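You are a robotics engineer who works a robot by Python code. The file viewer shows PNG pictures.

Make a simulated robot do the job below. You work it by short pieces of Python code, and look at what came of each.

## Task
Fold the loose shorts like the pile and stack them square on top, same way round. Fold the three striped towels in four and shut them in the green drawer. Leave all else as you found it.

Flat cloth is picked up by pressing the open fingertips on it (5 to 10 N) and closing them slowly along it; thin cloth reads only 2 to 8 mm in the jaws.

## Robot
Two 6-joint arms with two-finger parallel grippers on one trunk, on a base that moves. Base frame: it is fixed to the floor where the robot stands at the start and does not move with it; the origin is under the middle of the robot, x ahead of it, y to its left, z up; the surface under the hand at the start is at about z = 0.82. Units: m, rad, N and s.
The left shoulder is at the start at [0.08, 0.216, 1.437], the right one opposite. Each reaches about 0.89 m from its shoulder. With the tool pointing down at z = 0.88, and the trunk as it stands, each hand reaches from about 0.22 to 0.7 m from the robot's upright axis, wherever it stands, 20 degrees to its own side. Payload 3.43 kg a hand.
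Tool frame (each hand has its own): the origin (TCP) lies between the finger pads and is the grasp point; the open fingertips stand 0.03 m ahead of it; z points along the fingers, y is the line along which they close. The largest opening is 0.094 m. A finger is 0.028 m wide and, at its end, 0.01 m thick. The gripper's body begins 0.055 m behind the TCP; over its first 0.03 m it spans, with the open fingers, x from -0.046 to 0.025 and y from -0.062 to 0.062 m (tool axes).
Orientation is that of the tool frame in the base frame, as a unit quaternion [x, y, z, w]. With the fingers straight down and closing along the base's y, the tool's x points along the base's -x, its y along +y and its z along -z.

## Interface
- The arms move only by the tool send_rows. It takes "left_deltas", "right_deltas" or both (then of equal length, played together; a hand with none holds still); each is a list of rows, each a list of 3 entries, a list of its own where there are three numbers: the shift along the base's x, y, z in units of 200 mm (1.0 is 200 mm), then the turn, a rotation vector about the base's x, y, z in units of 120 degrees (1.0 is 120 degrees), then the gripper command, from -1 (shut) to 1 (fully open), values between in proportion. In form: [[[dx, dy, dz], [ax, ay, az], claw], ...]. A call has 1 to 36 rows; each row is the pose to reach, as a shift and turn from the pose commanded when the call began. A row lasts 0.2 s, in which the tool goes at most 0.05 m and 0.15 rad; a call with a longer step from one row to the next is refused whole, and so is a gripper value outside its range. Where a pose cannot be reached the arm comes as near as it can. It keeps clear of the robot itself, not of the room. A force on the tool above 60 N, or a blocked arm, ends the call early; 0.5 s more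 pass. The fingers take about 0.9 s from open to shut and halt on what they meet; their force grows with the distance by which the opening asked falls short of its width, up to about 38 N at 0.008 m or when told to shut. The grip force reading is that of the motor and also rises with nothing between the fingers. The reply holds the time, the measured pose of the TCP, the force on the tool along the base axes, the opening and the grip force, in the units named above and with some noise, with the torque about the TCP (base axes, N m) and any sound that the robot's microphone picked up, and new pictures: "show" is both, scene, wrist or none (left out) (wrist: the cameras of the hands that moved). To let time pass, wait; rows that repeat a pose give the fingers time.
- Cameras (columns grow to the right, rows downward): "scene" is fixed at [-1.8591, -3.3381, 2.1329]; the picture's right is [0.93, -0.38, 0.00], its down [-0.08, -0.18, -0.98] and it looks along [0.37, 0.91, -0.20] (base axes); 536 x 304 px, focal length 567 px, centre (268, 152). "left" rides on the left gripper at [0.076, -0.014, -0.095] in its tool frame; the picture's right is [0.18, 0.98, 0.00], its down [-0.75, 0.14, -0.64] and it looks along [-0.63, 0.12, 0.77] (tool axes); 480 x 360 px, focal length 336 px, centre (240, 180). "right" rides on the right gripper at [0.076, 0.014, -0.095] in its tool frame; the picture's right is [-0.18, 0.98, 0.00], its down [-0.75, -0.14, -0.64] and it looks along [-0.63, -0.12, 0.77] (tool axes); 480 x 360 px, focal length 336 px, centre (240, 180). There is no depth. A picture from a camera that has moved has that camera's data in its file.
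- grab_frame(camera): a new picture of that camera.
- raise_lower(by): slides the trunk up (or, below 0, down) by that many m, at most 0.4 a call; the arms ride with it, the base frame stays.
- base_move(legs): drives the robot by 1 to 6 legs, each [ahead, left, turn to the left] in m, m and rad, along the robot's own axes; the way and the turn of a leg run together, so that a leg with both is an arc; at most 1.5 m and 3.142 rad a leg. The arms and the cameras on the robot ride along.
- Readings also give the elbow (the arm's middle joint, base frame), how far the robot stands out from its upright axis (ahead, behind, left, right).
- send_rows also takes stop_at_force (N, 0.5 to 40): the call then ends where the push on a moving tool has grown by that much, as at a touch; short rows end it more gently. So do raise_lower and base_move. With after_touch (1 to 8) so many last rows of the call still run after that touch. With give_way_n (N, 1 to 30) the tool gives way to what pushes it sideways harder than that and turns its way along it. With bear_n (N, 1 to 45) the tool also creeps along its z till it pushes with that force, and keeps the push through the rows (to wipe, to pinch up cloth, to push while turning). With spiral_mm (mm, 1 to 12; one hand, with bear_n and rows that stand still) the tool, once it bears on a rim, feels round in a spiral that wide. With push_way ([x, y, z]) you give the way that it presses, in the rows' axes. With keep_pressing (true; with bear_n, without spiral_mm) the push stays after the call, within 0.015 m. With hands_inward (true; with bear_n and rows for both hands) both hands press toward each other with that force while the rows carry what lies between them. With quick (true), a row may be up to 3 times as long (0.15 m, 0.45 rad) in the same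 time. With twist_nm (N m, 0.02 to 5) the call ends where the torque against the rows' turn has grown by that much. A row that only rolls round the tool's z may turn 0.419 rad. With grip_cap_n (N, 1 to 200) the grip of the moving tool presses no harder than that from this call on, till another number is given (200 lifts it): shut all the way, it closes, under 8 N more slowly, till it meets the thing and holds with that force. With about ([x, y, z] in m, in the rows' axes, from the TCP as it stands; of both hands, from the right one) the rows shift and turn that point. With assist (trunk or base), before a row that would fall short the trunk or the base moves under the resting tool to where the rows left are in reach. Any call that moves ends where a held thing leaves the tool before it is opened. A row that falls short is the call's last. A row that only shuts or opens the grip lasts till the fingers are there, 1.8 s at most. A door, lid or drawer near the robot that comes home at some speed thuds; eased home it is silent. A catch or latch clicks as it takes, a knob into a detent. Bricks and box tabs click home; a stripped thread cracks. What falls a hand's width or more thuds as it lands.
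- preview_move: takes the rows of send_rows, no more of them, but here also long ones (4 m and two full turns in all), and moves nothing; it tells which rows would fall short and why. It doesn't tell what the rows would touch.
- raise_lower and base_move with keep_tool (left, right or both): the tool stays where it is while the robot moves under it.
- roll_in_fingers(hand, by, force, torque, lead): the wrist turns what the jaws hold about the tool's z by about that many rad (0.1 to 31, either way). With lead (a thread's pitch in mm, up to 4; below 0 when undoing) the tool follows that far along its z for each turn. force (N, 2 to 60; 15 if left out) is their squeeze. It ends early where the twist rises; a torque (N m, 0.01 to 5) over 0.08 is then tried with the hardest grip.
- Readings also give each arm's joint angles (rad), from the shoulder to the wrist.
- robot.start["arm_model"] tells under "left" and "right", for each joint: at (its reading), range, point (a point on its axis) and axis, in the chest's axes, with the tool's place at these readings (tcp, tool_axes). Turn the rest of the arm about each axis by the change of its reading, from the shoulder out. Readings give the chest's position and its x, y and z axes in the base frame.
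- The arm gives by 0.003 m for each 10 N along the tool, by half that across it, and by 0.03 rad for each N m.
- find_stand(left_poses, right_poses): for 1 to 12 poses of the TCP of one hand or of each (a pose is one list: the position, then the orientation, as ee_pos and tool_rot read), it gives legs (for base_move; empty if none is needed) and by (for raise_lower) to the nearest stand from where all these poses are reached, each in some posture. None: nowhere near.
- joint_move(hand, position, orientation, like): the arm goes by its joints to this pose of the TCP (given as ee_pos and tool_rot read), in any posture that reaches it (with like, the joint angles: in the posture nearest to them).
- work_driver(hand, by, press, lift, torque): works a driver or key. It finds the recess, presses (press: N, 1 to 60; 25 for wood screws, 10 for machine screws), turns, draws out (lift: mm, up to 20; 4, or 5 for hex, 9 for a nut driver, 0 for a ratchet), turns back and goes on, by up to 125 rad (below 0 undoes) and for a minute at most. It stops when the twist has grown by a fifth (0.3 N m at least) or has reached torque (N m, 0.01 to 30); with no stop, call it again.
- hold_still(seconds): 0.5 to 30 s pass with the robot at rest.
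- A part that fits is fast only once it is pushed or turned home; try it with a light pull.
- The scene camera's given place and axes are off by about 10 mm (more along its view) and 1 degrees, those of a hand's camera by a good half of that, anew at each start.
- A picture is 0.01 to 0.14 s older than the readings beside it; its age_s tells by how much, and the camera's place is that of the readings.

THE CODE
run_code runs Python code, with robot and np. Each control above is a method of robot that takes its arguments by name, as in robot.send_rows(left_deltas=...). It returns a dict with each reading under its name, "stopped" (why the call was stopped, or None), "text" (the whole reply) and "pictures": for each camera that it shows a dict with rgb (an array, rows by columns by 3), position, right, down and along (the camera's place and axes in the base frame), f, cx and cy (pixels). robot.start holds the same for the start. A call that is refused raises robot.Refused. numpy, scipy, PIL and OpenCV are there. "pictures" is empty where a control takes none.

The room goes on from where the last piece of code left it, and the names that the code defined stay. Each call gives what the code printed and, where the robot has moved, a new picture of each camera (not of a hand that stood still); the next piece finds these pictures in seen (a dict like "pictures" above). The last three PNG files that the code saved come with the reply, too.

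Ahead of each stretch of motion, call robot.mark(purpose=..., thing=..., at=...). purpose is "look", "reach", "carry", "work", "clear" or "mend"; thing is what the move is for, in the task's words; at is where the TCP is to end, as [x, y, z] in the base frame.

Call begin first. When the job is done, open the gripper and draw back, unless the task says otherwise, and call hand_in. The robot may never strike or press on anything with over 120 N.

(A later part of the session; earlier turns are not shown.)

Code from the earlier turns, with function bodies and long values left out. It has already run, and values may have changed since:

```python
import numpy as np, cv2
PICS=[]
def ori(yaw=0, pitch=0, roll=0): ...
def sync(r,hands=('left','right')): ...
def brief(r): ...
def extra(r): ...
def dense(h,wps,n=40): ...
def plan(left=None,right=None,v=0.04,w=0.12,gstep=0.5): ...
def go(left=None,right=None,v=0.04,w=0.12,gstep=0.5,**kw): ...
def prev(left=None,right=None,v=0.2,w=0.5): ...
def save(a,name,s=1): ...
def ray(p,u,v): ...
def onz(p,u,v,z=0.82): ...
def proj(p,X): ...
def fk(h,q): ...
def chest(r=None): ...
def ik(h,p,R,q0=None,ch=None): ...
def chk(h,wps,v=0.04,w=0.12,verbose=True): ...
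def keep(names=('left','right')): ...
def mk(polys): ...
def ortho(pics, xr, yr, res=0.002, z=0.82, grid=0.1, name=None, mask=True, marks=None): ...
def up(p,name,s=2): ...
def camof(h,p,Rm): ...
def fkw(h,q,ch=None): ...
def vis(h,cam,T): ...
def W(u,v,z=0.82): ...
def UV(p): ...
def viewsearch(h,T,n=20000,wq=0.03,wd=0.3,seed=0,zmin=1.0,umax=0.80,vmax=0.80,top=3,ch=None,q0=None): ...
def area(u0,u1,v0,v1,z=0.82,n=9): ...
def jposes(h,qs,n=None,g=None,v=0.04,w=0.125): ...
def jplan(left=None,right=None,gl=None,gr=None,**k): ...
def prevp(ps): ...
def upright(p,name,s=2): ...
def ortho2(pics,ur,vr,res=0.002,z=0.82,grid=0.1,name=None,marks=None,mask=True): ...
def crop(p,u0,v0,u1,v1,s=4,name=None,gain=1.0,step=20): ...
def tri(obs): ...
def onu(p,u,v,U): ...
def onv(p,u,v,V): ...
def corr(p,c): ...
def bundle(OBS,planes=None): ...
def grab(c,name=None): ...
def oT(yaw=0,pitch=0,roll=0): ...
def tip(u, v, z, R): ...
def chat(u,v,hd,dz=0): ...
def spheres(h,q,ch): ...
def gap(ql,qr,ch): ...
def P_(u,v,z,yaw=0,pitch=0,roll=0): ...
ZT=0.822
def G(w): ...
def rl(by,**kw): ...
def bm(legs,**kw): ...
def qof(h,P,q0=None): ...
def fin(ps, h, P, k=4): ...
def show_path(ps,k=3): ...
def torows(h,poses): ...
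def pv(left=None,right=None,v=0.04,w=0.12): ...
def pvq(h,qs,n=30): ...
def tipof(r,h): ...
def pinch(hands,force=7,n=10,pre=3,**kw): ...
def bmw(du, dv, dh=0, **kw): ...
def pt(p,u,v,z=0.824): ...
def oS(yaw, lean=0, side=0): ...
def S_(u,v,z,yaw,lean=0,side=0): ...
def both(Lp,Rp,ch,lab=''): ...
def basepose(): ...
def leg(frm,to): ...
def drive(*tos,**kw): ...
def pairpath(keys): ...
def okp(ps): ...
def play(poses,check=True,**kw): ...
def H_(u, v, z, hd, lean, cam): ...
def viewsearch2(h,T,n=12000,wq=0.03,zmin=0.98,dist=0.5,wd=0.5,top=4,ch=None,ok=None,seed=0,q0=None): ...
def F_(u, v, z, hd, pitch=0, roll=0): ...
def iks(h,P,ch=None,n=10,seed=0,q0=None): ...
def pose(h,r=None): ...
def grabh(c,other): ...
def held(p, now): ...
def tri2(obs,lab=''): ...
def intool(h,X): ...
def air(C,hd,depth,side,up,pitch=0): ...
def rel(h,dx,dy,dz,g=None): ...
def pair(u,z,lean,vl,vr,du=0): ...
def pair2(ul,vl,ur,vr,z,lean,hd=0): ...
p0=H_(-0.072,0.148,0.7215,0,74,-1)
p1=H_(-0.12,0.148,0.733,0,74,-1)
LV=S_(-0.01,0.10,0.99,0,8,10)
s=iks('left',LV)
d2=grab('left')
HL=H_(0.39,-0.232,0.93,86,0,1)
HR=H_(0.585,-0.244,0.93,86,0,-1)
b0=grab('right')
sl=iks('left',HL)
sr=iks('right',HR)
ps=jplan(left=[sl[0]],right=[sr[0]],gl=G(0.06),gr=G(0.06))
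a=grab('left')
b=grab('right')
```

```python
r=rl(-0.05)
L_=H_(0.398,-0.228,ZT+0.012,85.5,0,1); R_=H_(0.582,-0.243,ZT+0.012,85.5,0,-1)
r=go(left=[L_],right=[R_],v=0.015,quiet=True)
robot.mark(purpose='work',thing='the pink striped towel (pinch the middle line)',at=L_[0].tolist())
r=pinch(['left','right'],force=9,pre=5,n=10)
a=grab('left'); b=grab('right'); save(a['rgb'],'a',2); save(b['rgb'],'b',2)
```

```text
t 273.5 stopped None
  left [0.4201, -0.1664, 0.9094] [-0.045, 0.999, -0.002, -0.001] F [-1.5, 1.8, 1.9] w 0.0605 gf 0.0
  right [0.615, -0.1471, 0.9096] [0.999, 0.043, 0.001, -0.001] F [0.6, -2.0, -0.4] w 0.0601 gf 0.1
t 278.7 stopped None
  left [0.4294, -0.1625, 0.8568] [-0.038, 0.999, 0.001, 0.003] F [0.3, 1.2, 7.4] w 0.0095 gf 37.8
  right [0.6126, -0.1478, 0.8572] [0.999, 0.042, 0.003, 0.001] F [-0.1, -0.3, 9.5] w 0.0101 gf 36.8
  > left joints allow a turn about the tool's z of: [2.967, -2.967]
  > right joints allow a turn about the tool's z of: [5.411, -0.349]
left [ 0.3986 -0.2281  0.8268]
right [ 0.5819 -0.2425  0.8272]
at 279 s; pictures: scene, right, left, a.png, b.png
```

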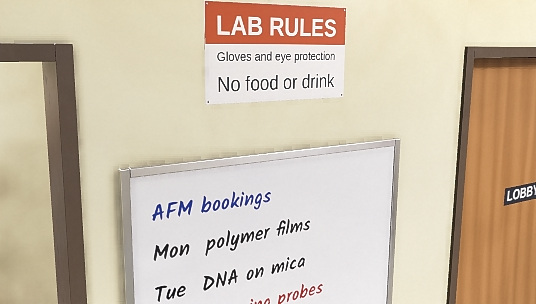

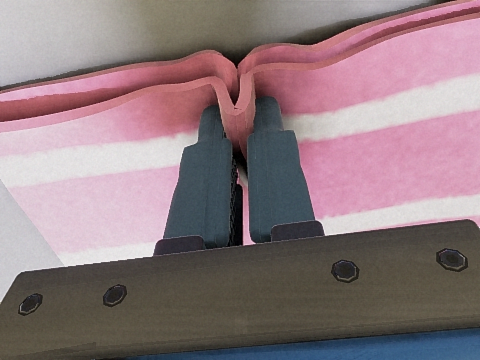

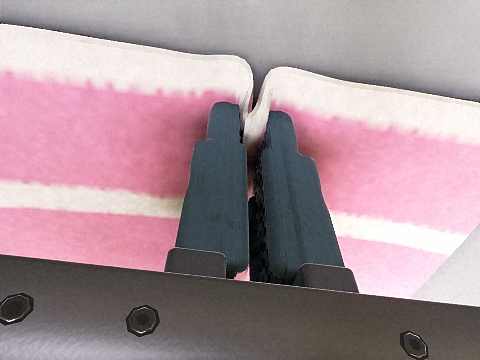

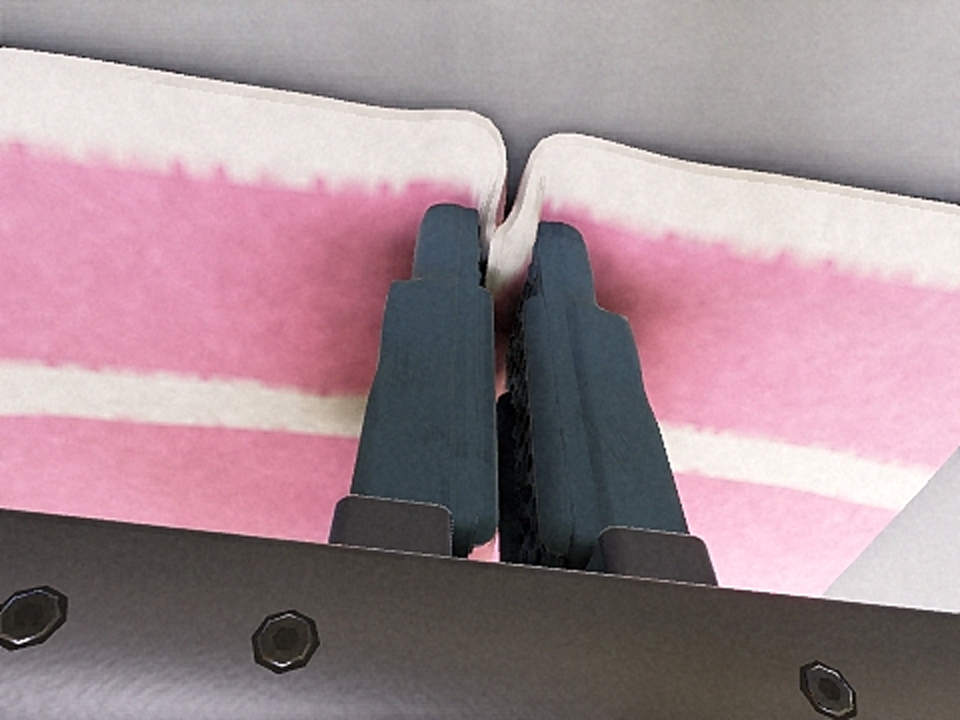

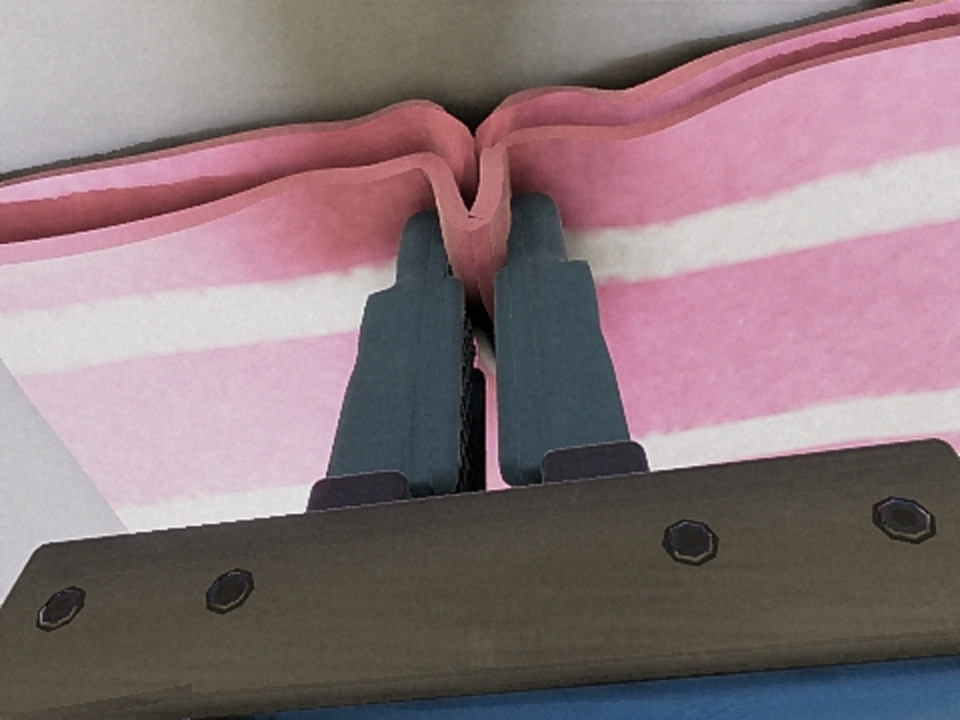

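```python
def duo(u,v,z,hd,lean,sep):
    h=np.radians(hd); l=np.array([-np.sin(h),np.cos(h)])*sep/2
    return H_(u+l[0],v+l[1],z,hd,lean,1),H_(u-l[0],v-l[1],z,hd,lean,-1)
SEP=0.184
PP=[duo(0.49,-0.2355,0.87,85.5,0,SEP),duo(0.49,-0.2355,0.93,85.5,2,SEP),duo(0.48,-0.2,0.985,80,10,SEP)]
for l_,r_ in PP: both(l_,r_,chest())
robot.mark(purpose='work',thing='the pink striped towel (second fold)',at=PP[-1][1][0].tolist())
r=go(left=[p[0] for p in PP],right=[p[1] for p in PP],v=[0.012,0.018,0.02],w=0.07)
a=grab('left'); b=grab('right'); save(a['rgb'],'a',2); save(b['rgb'],'b',2)
c2=chat(-0.12,-0.31,55,-0.04)
for k in[(0.21,0.148,0.86,0,10),(0.13,0.148,0.775,0,15),(0.05,0.148,0.73,0,20),(0.05,0.148,0.90,0,10)]: both(*duo(*k,SEP),c2)
```

```text
| l e0.000 m0.36 [-0.72  0.59  1.05  0.   -1.65  0.03] | r e0.000 m0.38 [ 0.09  0.62  1.    0.   -1.62 -2.54] gap 0.008
 | l e0.000 m0.18 [-0.73  0.6   1.22 -0.04 -1.83  0.04] | r e0.000 m0.21 [ 0.1   0.61  1.2   0.03 -1.8  -2.55] gap 0.006
 | l e0.000 m0.02 [-0.71  0.59  1.41 -0.19 -1.98 -0.15] | r e0.000 m0.12 [ 0.09  0.59  1.4   0.14 -1.88 -2.4 ] gap 0.027
t 281.7 stopped None
  left [0.4126, -0.1247, 1.0099] [0.005, 0.996, 0.086, -0.003] F [0.6, 2.6, 0.7] w 0.0088 gf 37.8
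  right [0.5978, -0.1294, 1.009] [0.996, -0.006, -0.003, -0.086] F [-0.9, -1.4, -0.9] w 0.0099 gf 36.3
  > left joints allow a turn about the tool's z of: [2.793, -3.142]
  > right joints allow a turn about the tool's z of: [5.411, -0.524]
 | l e0.000 m0.54 [-0.25  0.6   1.    0.11 -1.47 -2.29] | r e0.000 m0.22 [-0.45  0.21  1.6  -0.18 -1.78 -0.2 ] gap 0.042
 | l e0.000 m0.54 [-0.11  0.39  1.07  0.2  -1.28 -2.46] | r e0.000 m0.45 [-0.69  0.2   1.33 -0.26 -1.56  0.08] gap 0.025
 | l e0.000 m0.31 [ 0.06  0.23  1.13  0.32 -1.19 -2.69] | r e0.000 m0.56 [-0.91  0.31  1.02 -0.34 -1.44  0.37] gap 0.005
 | l e0.000 m0.19 [-0.01  0.27  1.64  0.15 -1.81 -2.48] | r e0.000 m0.05 [-0.83  0.25  1.68 -0.18 -1.96  0.15] gap 0.018
at 283 s; pictures: scene, right, left, a.png, b.png
```

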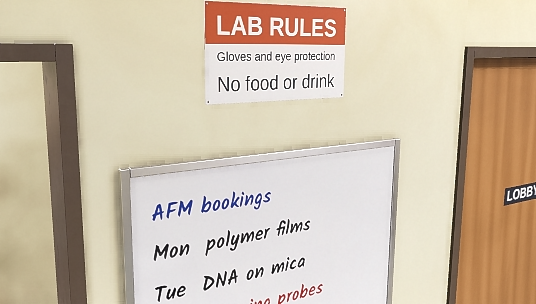

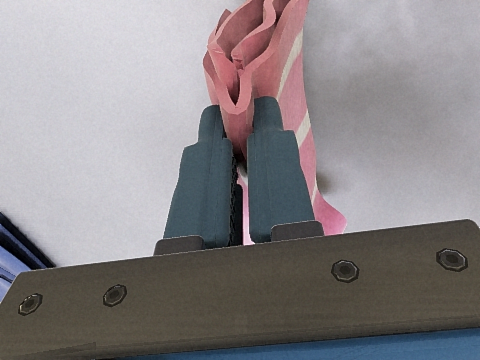

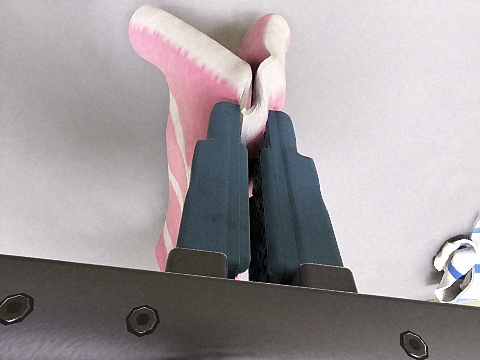

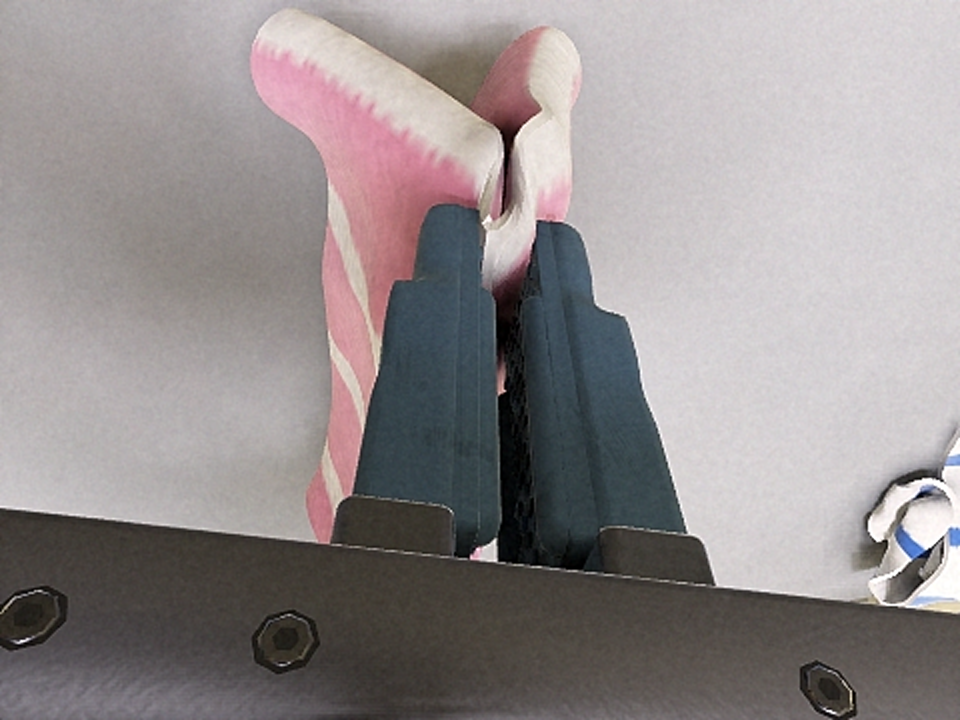

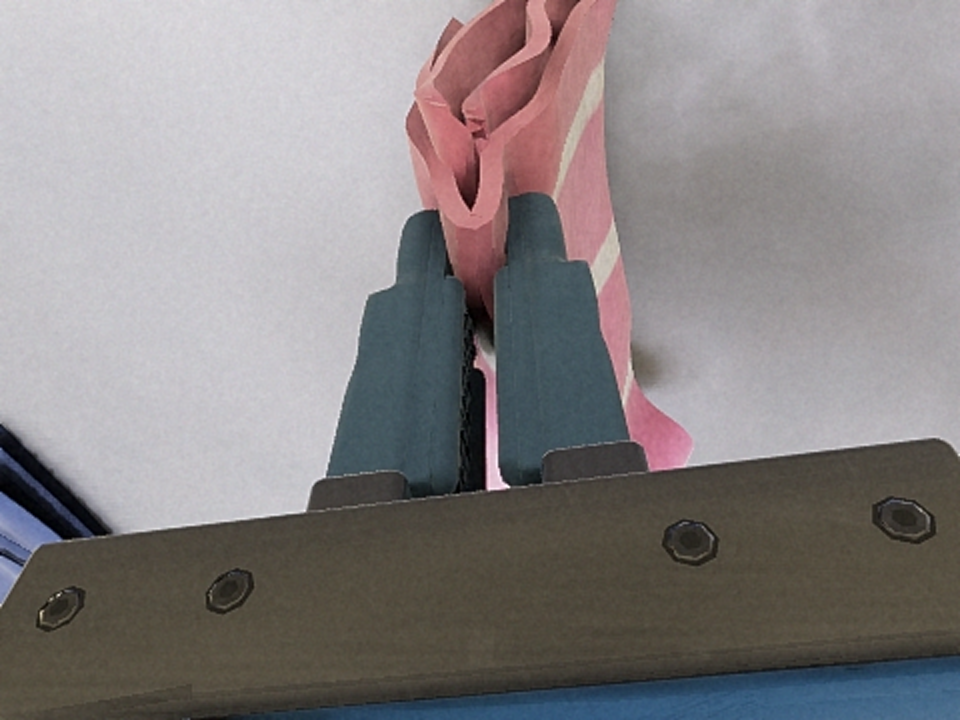

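```python
VC=0.135
robot.mark(purpose='carry',thing='the folded pink towel (into the green drawer)',at=duo(0.19,VC,0.88,0,25,SEP)[1][0].tolist())
r=drive((-0.12,-0.31,55))
print(tipof(r,'left'),tipof(r,'right'))
PP=[duo(0.28,0.10,0.985,68,16,SEP),duo(0.21,0.125,0.975,32,22,SEP),duo(0.17,VC,0.95,0,26,SEP),duo(0.185,VC,0.865,0,28,SEP)]
for l_,r_ in PP: both(l_,r_,chest())
ps=plan(left=[p[0] for p in PP],right=[p[1] for p in PP],v=0.022,w=0.1); prevp(ps)
```

```text
t 285.4 stopped None
  left [0.2511, 0.0828, 1.0094] [-0.163, 0.983, 0.086, -0.017] F [-0.6, 2.6, 1.1] w 0.0088 gf 37.3
  right [0.426, 0.142, 1.0098] [0.983, 0.164, -0.015, -0.085] F [-0.2, -1.6, -0.5] w 0.0099 gf 36.0
base [-0.0712, -0.3263, 1.114] chest [-0.0715, -0.3239, 1.3972]
base uvh [-0.122 -0.309 54.729]
[0.26   0.0474 0.9799] [0.4421 0.0782 0.9802]
 | l e0.000 m0.10 [-0.52  0.4   1.72 -0.2  -1.91 -0.9 ] | r e0.000 m0.14 [-0.04  0.35  1.8   0.06 -1.87 -1.73] gap 0.084
 | l e0.000 m0.28 [-0.27  0.31  1.8   0.05 -1.73 -1.68] | r e0.000 m0.13 [-0.39  0.16  2.01 -0.28 -1.88 -0.91] gap 0.084
 | l e0.000 m0.36 [-0.13  0.36  1.61  0.33 -1.65 -2.32] | r e0.004 m0.00 [-0.7   0.21  1.82 -0.51 -2.01 -0.14] gap 0.037
 | l e0.000 m0.60 [-0.14  0.34  1.36  0.36 -1.37 -2.4 ] | r e0.000 m0.23 [-0.68  0.16  1.61 -0.5  -1.78 -0.04] gap 0.029
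right hand would fall short: row 19 (row 19: joint 5 at its end (1 is at the shoulder); short by 0.003 m and 0.017 rad; the last pose is in reach with the trunk moved by 0.05 m; with assist the robot looks for a place from which the rows are in reach)
at 287 s; pictures: scene, right, left
```

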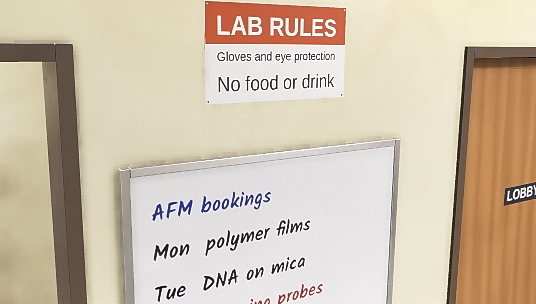

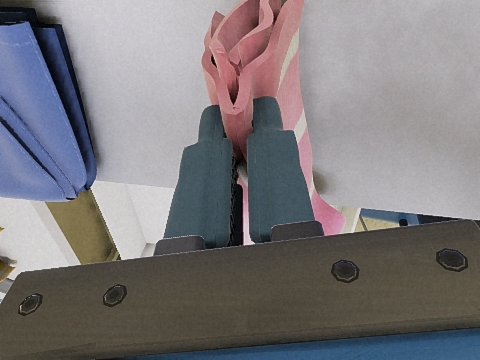

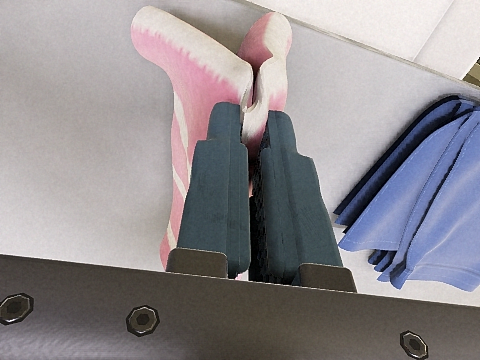

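```python
PP=[duo(0.28,0.10,0.985,68,16,SEP),duo(0.20,0.125,0.975,32,22,SEP),duo(0.165,VC,0.93,0,25,SEP),duo(0.18,VC,0.85,0,28,SEP)]
r=go(left=[p[0] for p in PP],right=[p[1] for p in PP],v=0.022,w=0.1)
a=grab('left'); b=grab('right'); upright(b,'b',1.7); upright(a,'a',1.7)
```

```text
t 293.1 stopped None
  left [0.1282, 0.2503, 0.8769] [0.631, 0.738, 0.182, 0.155] F [-2.0, -1.6, 2.5] w 0.0086 gf 35.7
  right [0.158, 0.0678, 0.8767] [0.736, -0.632, 0.156, -0.185] F [1.8, -1.1, 0.4] w 0.0097 gf 34.9
  > left joints allow a turn about the tool's z of: [0.524, -5.411]
  > right joints allow a turn about the tool's z of: [2.967, -2.967]
at 295 s; pictures: scene, right, left, b.png, a.png
```

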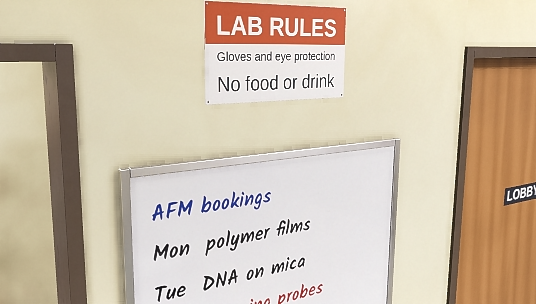

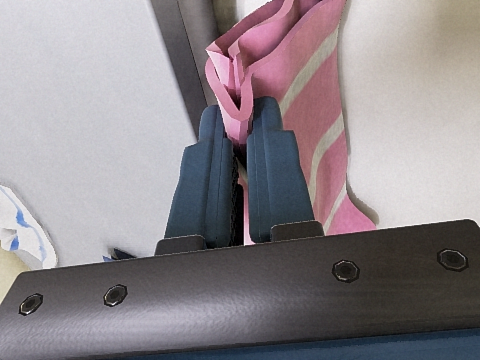

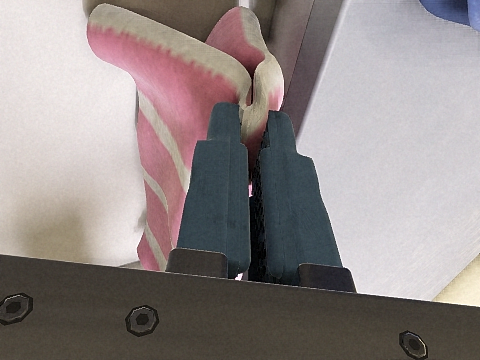

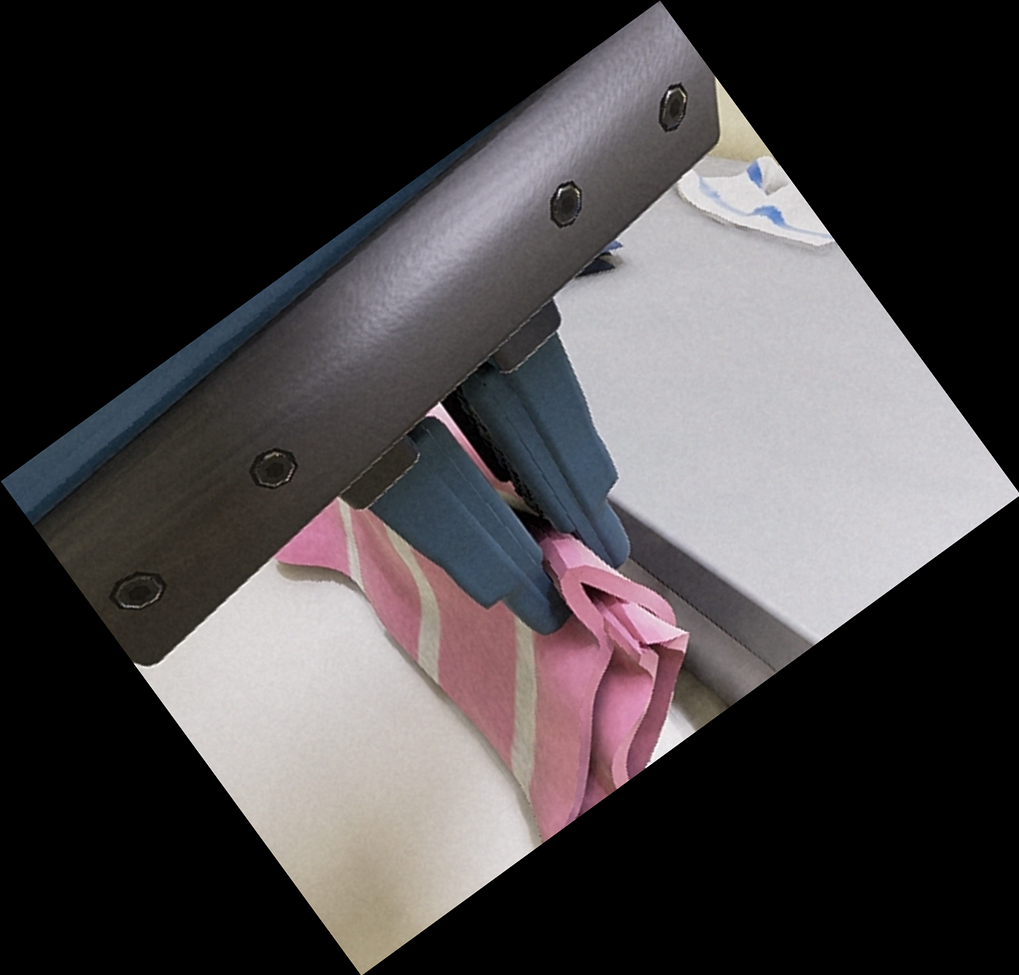

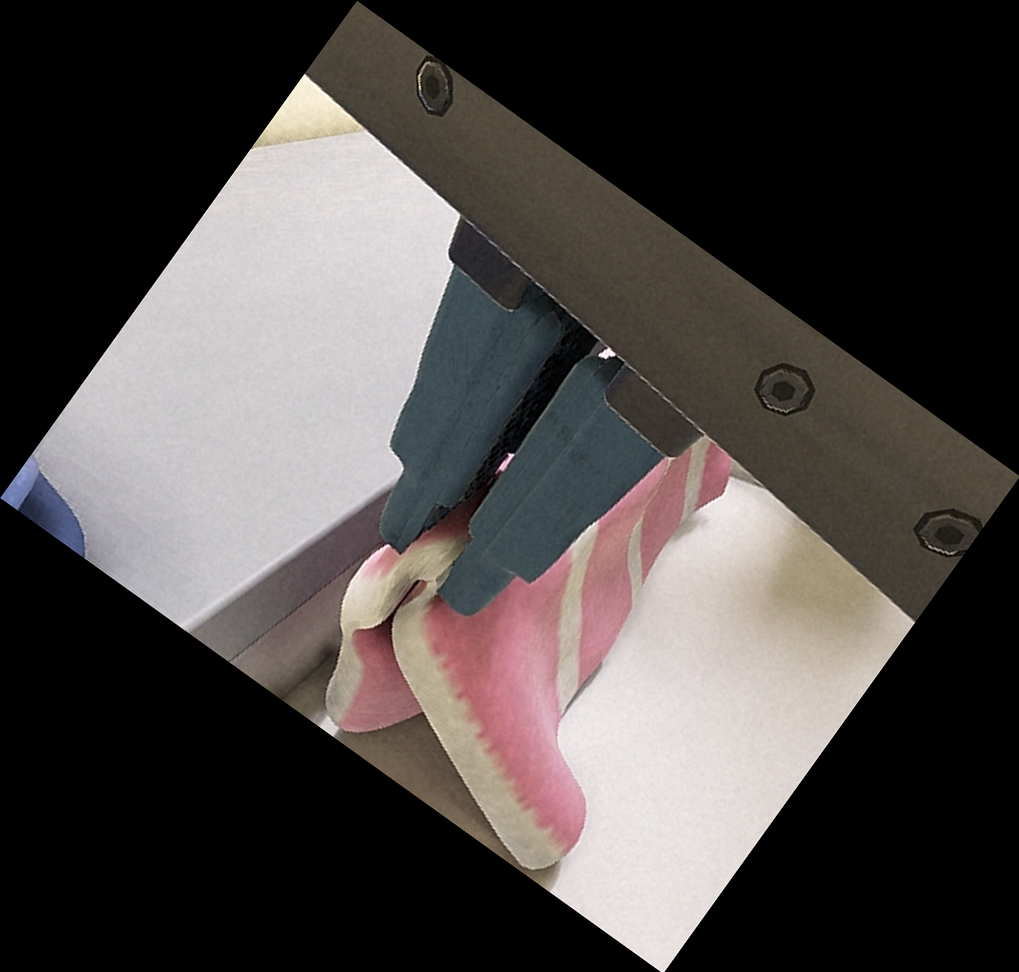

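```python
tri2([(a,92,28),(b,374,224)],'lead corner'); 
print('shadow',pt(b,378,224,0.71),pt(b,345,120,0.71),pt(b,347,15,0.71))
keys=[(0.195,VC,0.835,0,32),(0.17,VC,0.822,0,32),(0.125,VC,0.80,0,28)]
PP=[duo(*k,SEP) for k in keys]
for l_,r_ in PP: both(l_,r_,chest())
r=go(left=[p[0] for p in PP],right=[p[1] for p in PP],v=0.012,w=0.07)
a=grab('left'); b=grab('right'); upright(b,'b',1.7); upright(a,'a',1.7)
```

```text
lead corner [0.1417 0.225  0.7228] [[-2.1, -0.1], [-1.3, -0.2]]
shadow [0.138 0.238] [0.173 0.12 ] [0.173 0.038]
 | l e0.000 m0.53 [-0.13  0.34  1.24  0.43 -1.21 -2.47] | r e0.000 m0.33 [-0.69  0.16  1.49 -0.56 -1.68  0.02] gap 0.027
 | l e0.000 m0.48 [-0.09  0.29  1.27  0.45 -1.21 -2.52] | r e0.000 m0.33 [-0.75  0.17  1.44 -0.56 -1.67  0.1 ] gap 0.022
 | l e0.000 m0.44 [-0.04  0.24  1.31  0.4  -1.26 -2.56] | r e0.000 m0.35 [-0.82  0.19  1.37 -0.48 -1.66  0.19] gap 0.015
t 297.3 stopped None
  left [0.0739, 0.2416, 0.8266] [0.629, 0.738, 0.185, 0.158] F [-0.4, -1.1, 0.9] w 0.0086 gf 36.6
  right [0.1042, 0.0593, 0.8265] [0.736, -0.631, 0.157, -0.186] F [1.7, -0.9, -0.2] w 0.0095 gf 35.1
  > left joints allow a turn about the tool's z of: [0.349, -5.411]
  > right joints allow a turn about the tool's z of: [2.793, -3.142]
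at 298 s; pictures: scene, right, left, b.png, a.png
```

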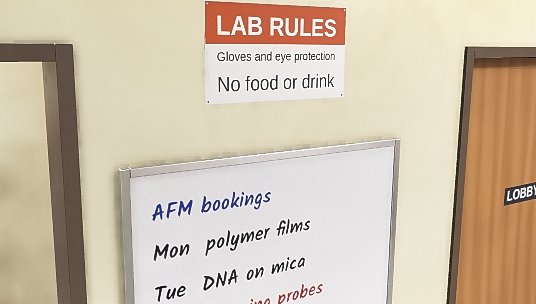

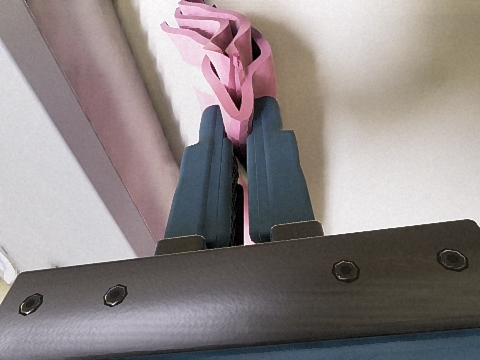

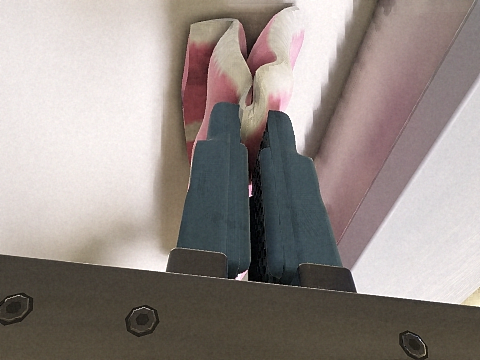

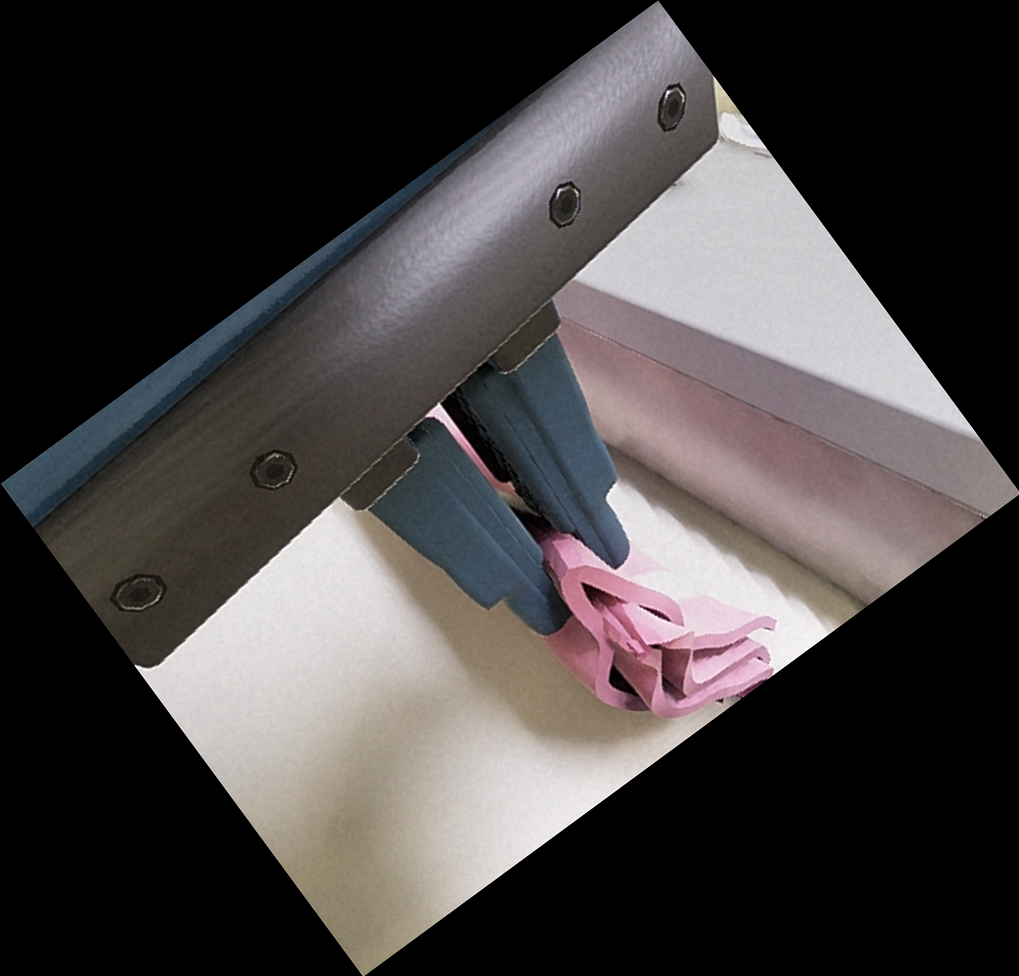

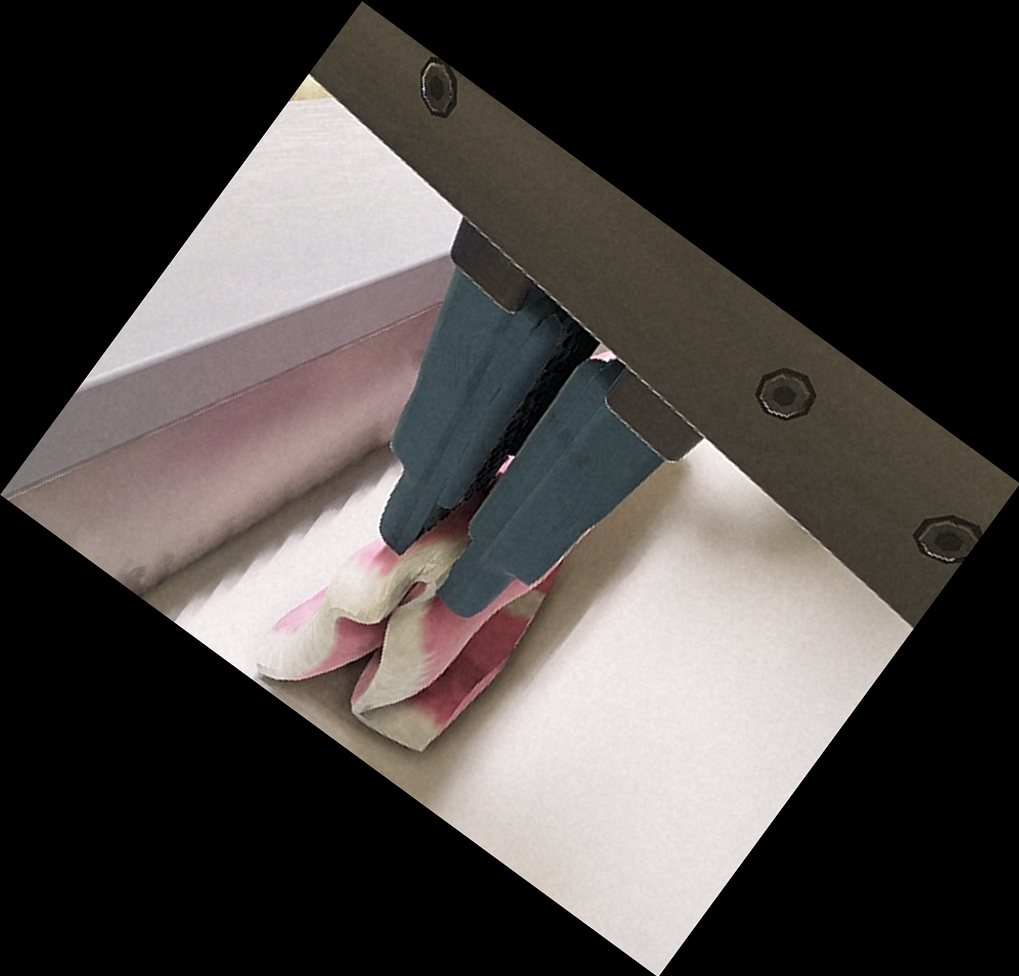

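```python
keys=[(0.095,VC,0.803,0,24),(0.055,VC,0.795,0,20)]
PP=[duo(*k,SEP) for k in keys]
for l_,r_ in PP: both(l_,r_,chest())
r=go(left=[p[0] for p in PP],right=[p[1] for p in PP],v=0.012,w=0.07)
a=grab('left'); b=grab('right'); upright(b,'b',1.7); upright(a,'a',1.7)
```

```text
| l e0.000 m0.45 [-0.01  0.2   1.38  0.35 -1.35 -2.56] | r e0.000 m0.32 [-0.86  0.2   1.39 -0.41 -1.69  0.22] gap 0.011
 | l e0.000 m0.41 [ 0.04  0.16  1.43  0.3  -1.4  -2.59] | r e0.000 m0.33 [-0.91  0.22  1.36 -0.34 -1.68  0.28] gap 0.004
t 300.1 stopped None
  left [0.0088, 0.2318, 0.8235] [0.639, 0.749, 0.132, 0.114] F [1.4, -1.1, 1.4] w 0.0086 gf 36.1
  right [0.0378, 0.0498, 0.8229] [0.749, -0.639, 0.113, -0.132] F [0.7, -1.5, -1.3] w 0.0095 gf 34.7
  > left joints allow a turn about the tool's z of: [0.349, -5.585]
  > right joints allow a turn about the tool's z of: [2.618, -3.142]
at 300 s; pictures: scene, right, left, b.png, a.png
```

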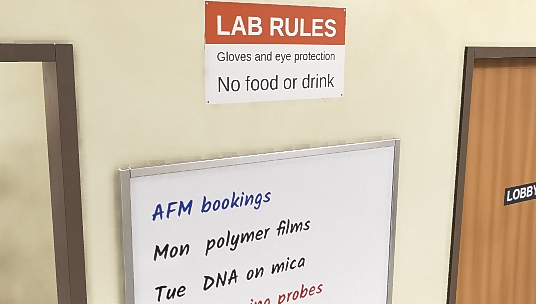

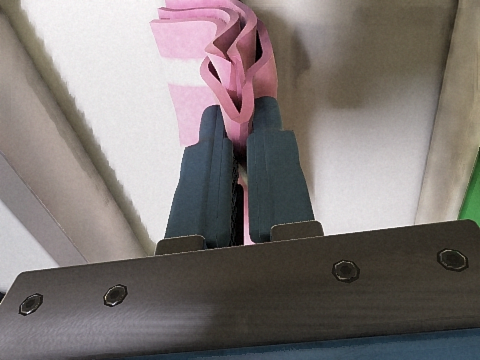

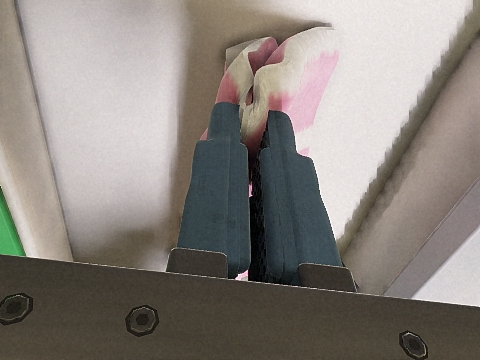

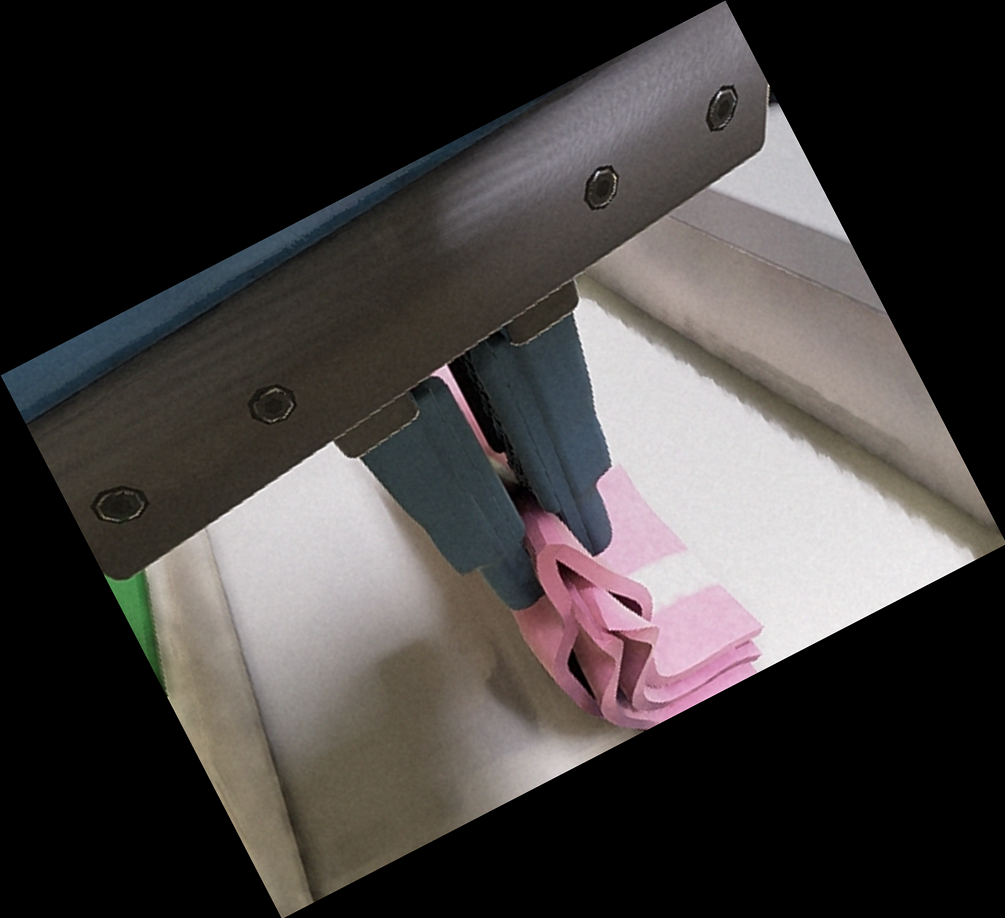

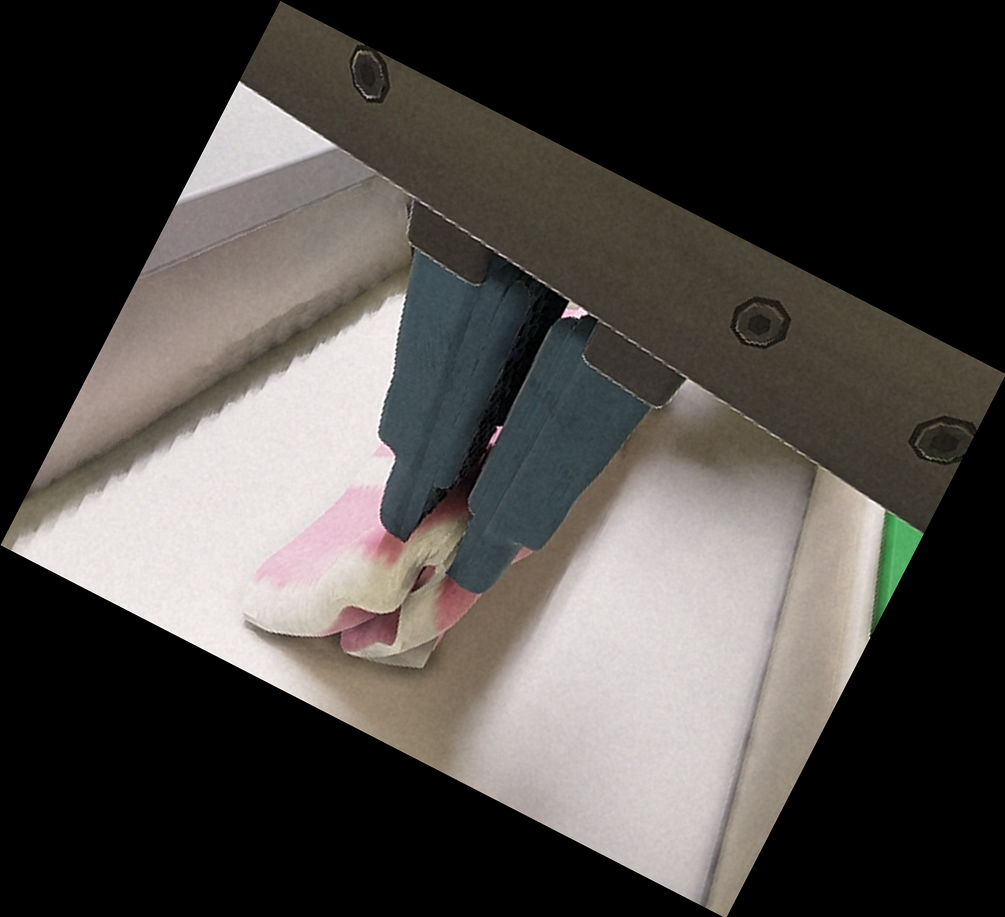

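```python
keys=[(0.05,VC,0.835,0,10),(0.035,VC,0.865,0,-3)]
PP=[duo(*k,SEP) for k in keys]
for l_,r_ in PP: both(l_,r_,chest())
robot.mark(purpose='mend',thing='the folded pink towel (free the tucked corner)',at=PP[-1][1][0].tolist())
r=go(left=[p[0] for p in PP],right=[p[1] for p in PP],v=0.015,w=0.07)
a=grab('left'); b=grab('right'); upright(b,'b',1.7); upright(a,'a',1.7)
```

```text
| l e0.000 m0.38 [-0.03  0.22  1.52  0.14 -1.63 -2.48] | r e0.000 m0.23 [-0.84  0.19  1.56 -0.17 -1.78  0.19] gap 0.016
 | l e0.000 m0.17 [-0.09  0.29  1.51 -0.04 -1.84 -2.44] | r e0.000 m0.16 [-0.75  0.18  1.67  0.05 -1.84  0.15] gap 0.021
t 302.0 stopped None
  left [0.0012, 0.2303, 0.8959] [0.65, 0.76, -0.019, -0.016] F [-0.2, -1.1, 0.2] w 0.0084 gf 35.1
  right [0.0304, 0.0488, 0.8946] [0.76, -0.65, -0.017, 0.02] F [1.0, -0.6, -0.8] w 0.0095 gf 35.0
  > left joints allow a turn about the tool's z of: [0.524, -5.411]
  > right joints allow a turn about the tool's z of: [2.793, -3.142]
at 303 s; pictures: scene, right, left, b.png, a.png
```

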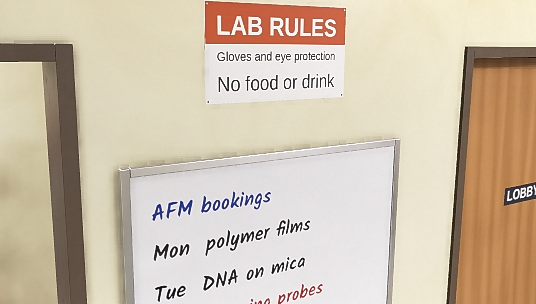

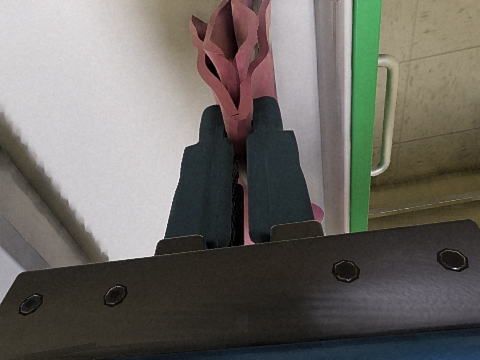

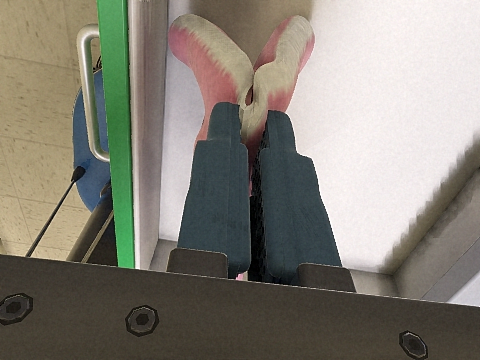

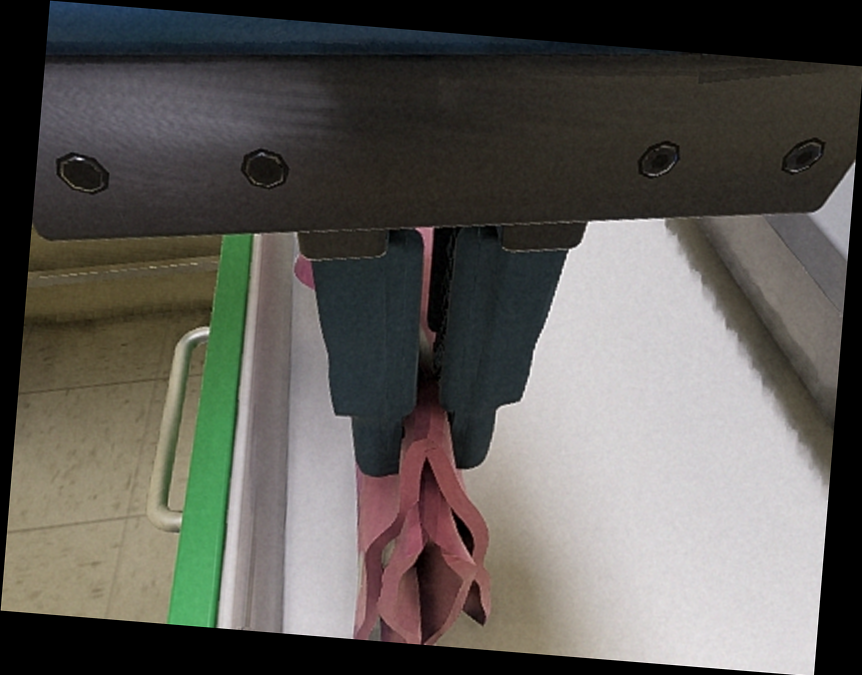

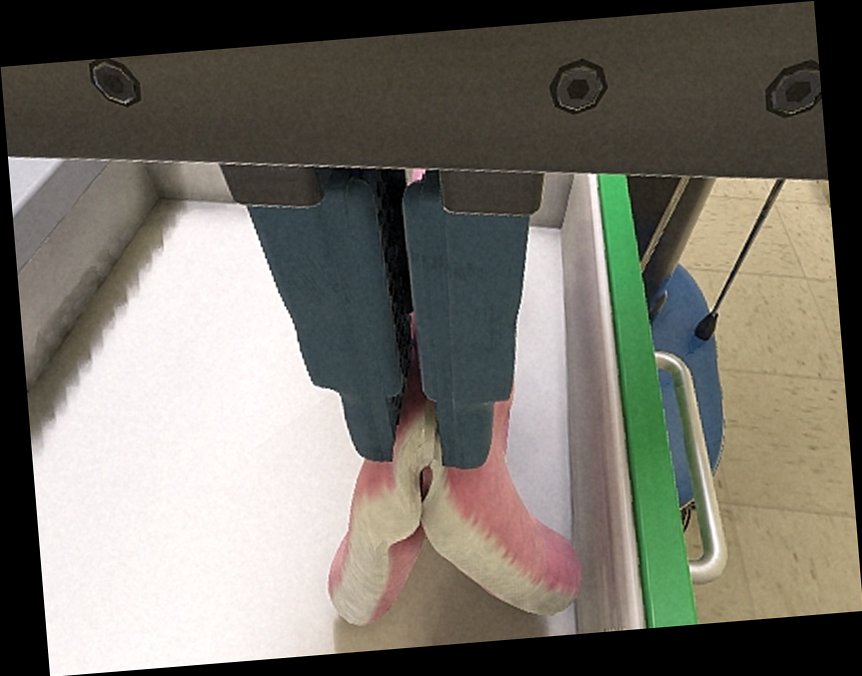

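```python
print('far tube',pt(a,297,20,0.742),'near tube',pt(a,185,22,0.745),tipof(r,'left'))
keys=[(0.03,VC,0.845,0,-18),(0.045,VC,0.828,0,-20),(0.09,VC,0.812,0,-17),(0.115,VC,0.795,0,-12)]
PP=[duo(*k,SEP) for k in keys]
for l_,r_ in PP: both(l_,r_,chest())
robot.mark(purpose='carry',thing='the folded pink towel (lay it in the green drawer)',at=duo(0.165,VC,0.735,0,0,SEP)[1][0].tolist())
r=go(left=[p[0] for p in PP],right=[p[1] for p in PP],v=0.012,w=0.07)
a=grab('left'); b=grab('right'); upright(b,'b',1.7); upright(a,'a',1.7)
```

```text
far tube [0.062 0.246] near tube [-0.011  0.231] [0.036  0.2272 0.8659]
 | l e0.000 m0.13 [-0.18  0.4   1.26 -0.23 -1.88 -2.39] | r e0.000 m0.26 [-0.61  0.16  1.6   0.32 -1.75  0.06] gap 0.028
 | l e0.000 m0.19 [-0.21  0.46  1.1  -0.24 -1.81 -2.35] | r e0.000 m0.30 [-0.56  0.16  1.54  0.35 -1.71 -0.01] gap 0.034
 | l e0.000 m0.33 [-0.25  0.57  0.89 -0.19 -1.68 -2.27] | r e0.000 m0.31 [-0.48  0.17  1.49  0.3  -1.69 -0.11] gap 0.043
 | l e0.000 m0.46 [-0.26  0.6   0.79 -0.13 -1.55 -2.26] | r e0.000 m0.36 [-0.47  0.17  1.45  0.21 -1.65 -0.14] gap 0.045
t 308.2 stopped None
  left [0.0844, 0.2431, 0.8249] [0.645, 0.757, -0.08, -0.068] F [0.0, -0.2, 1.4] w 0.0084 gf 35.3
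  right [0.1134, 0.0612, 0.8245] [0.755, -0.647, -0.067, 0.079] F [-0.3, -0.8, -0.5] w 0.0095 gf 34.6
  > left joints allow a turn about the tool's z of: [0.698, -5.236]
  > right joints allow a turn about the tool's z of: [3.142, -2.793]
at 308 s; pictures: scene, right, left, b.png, a.png
```

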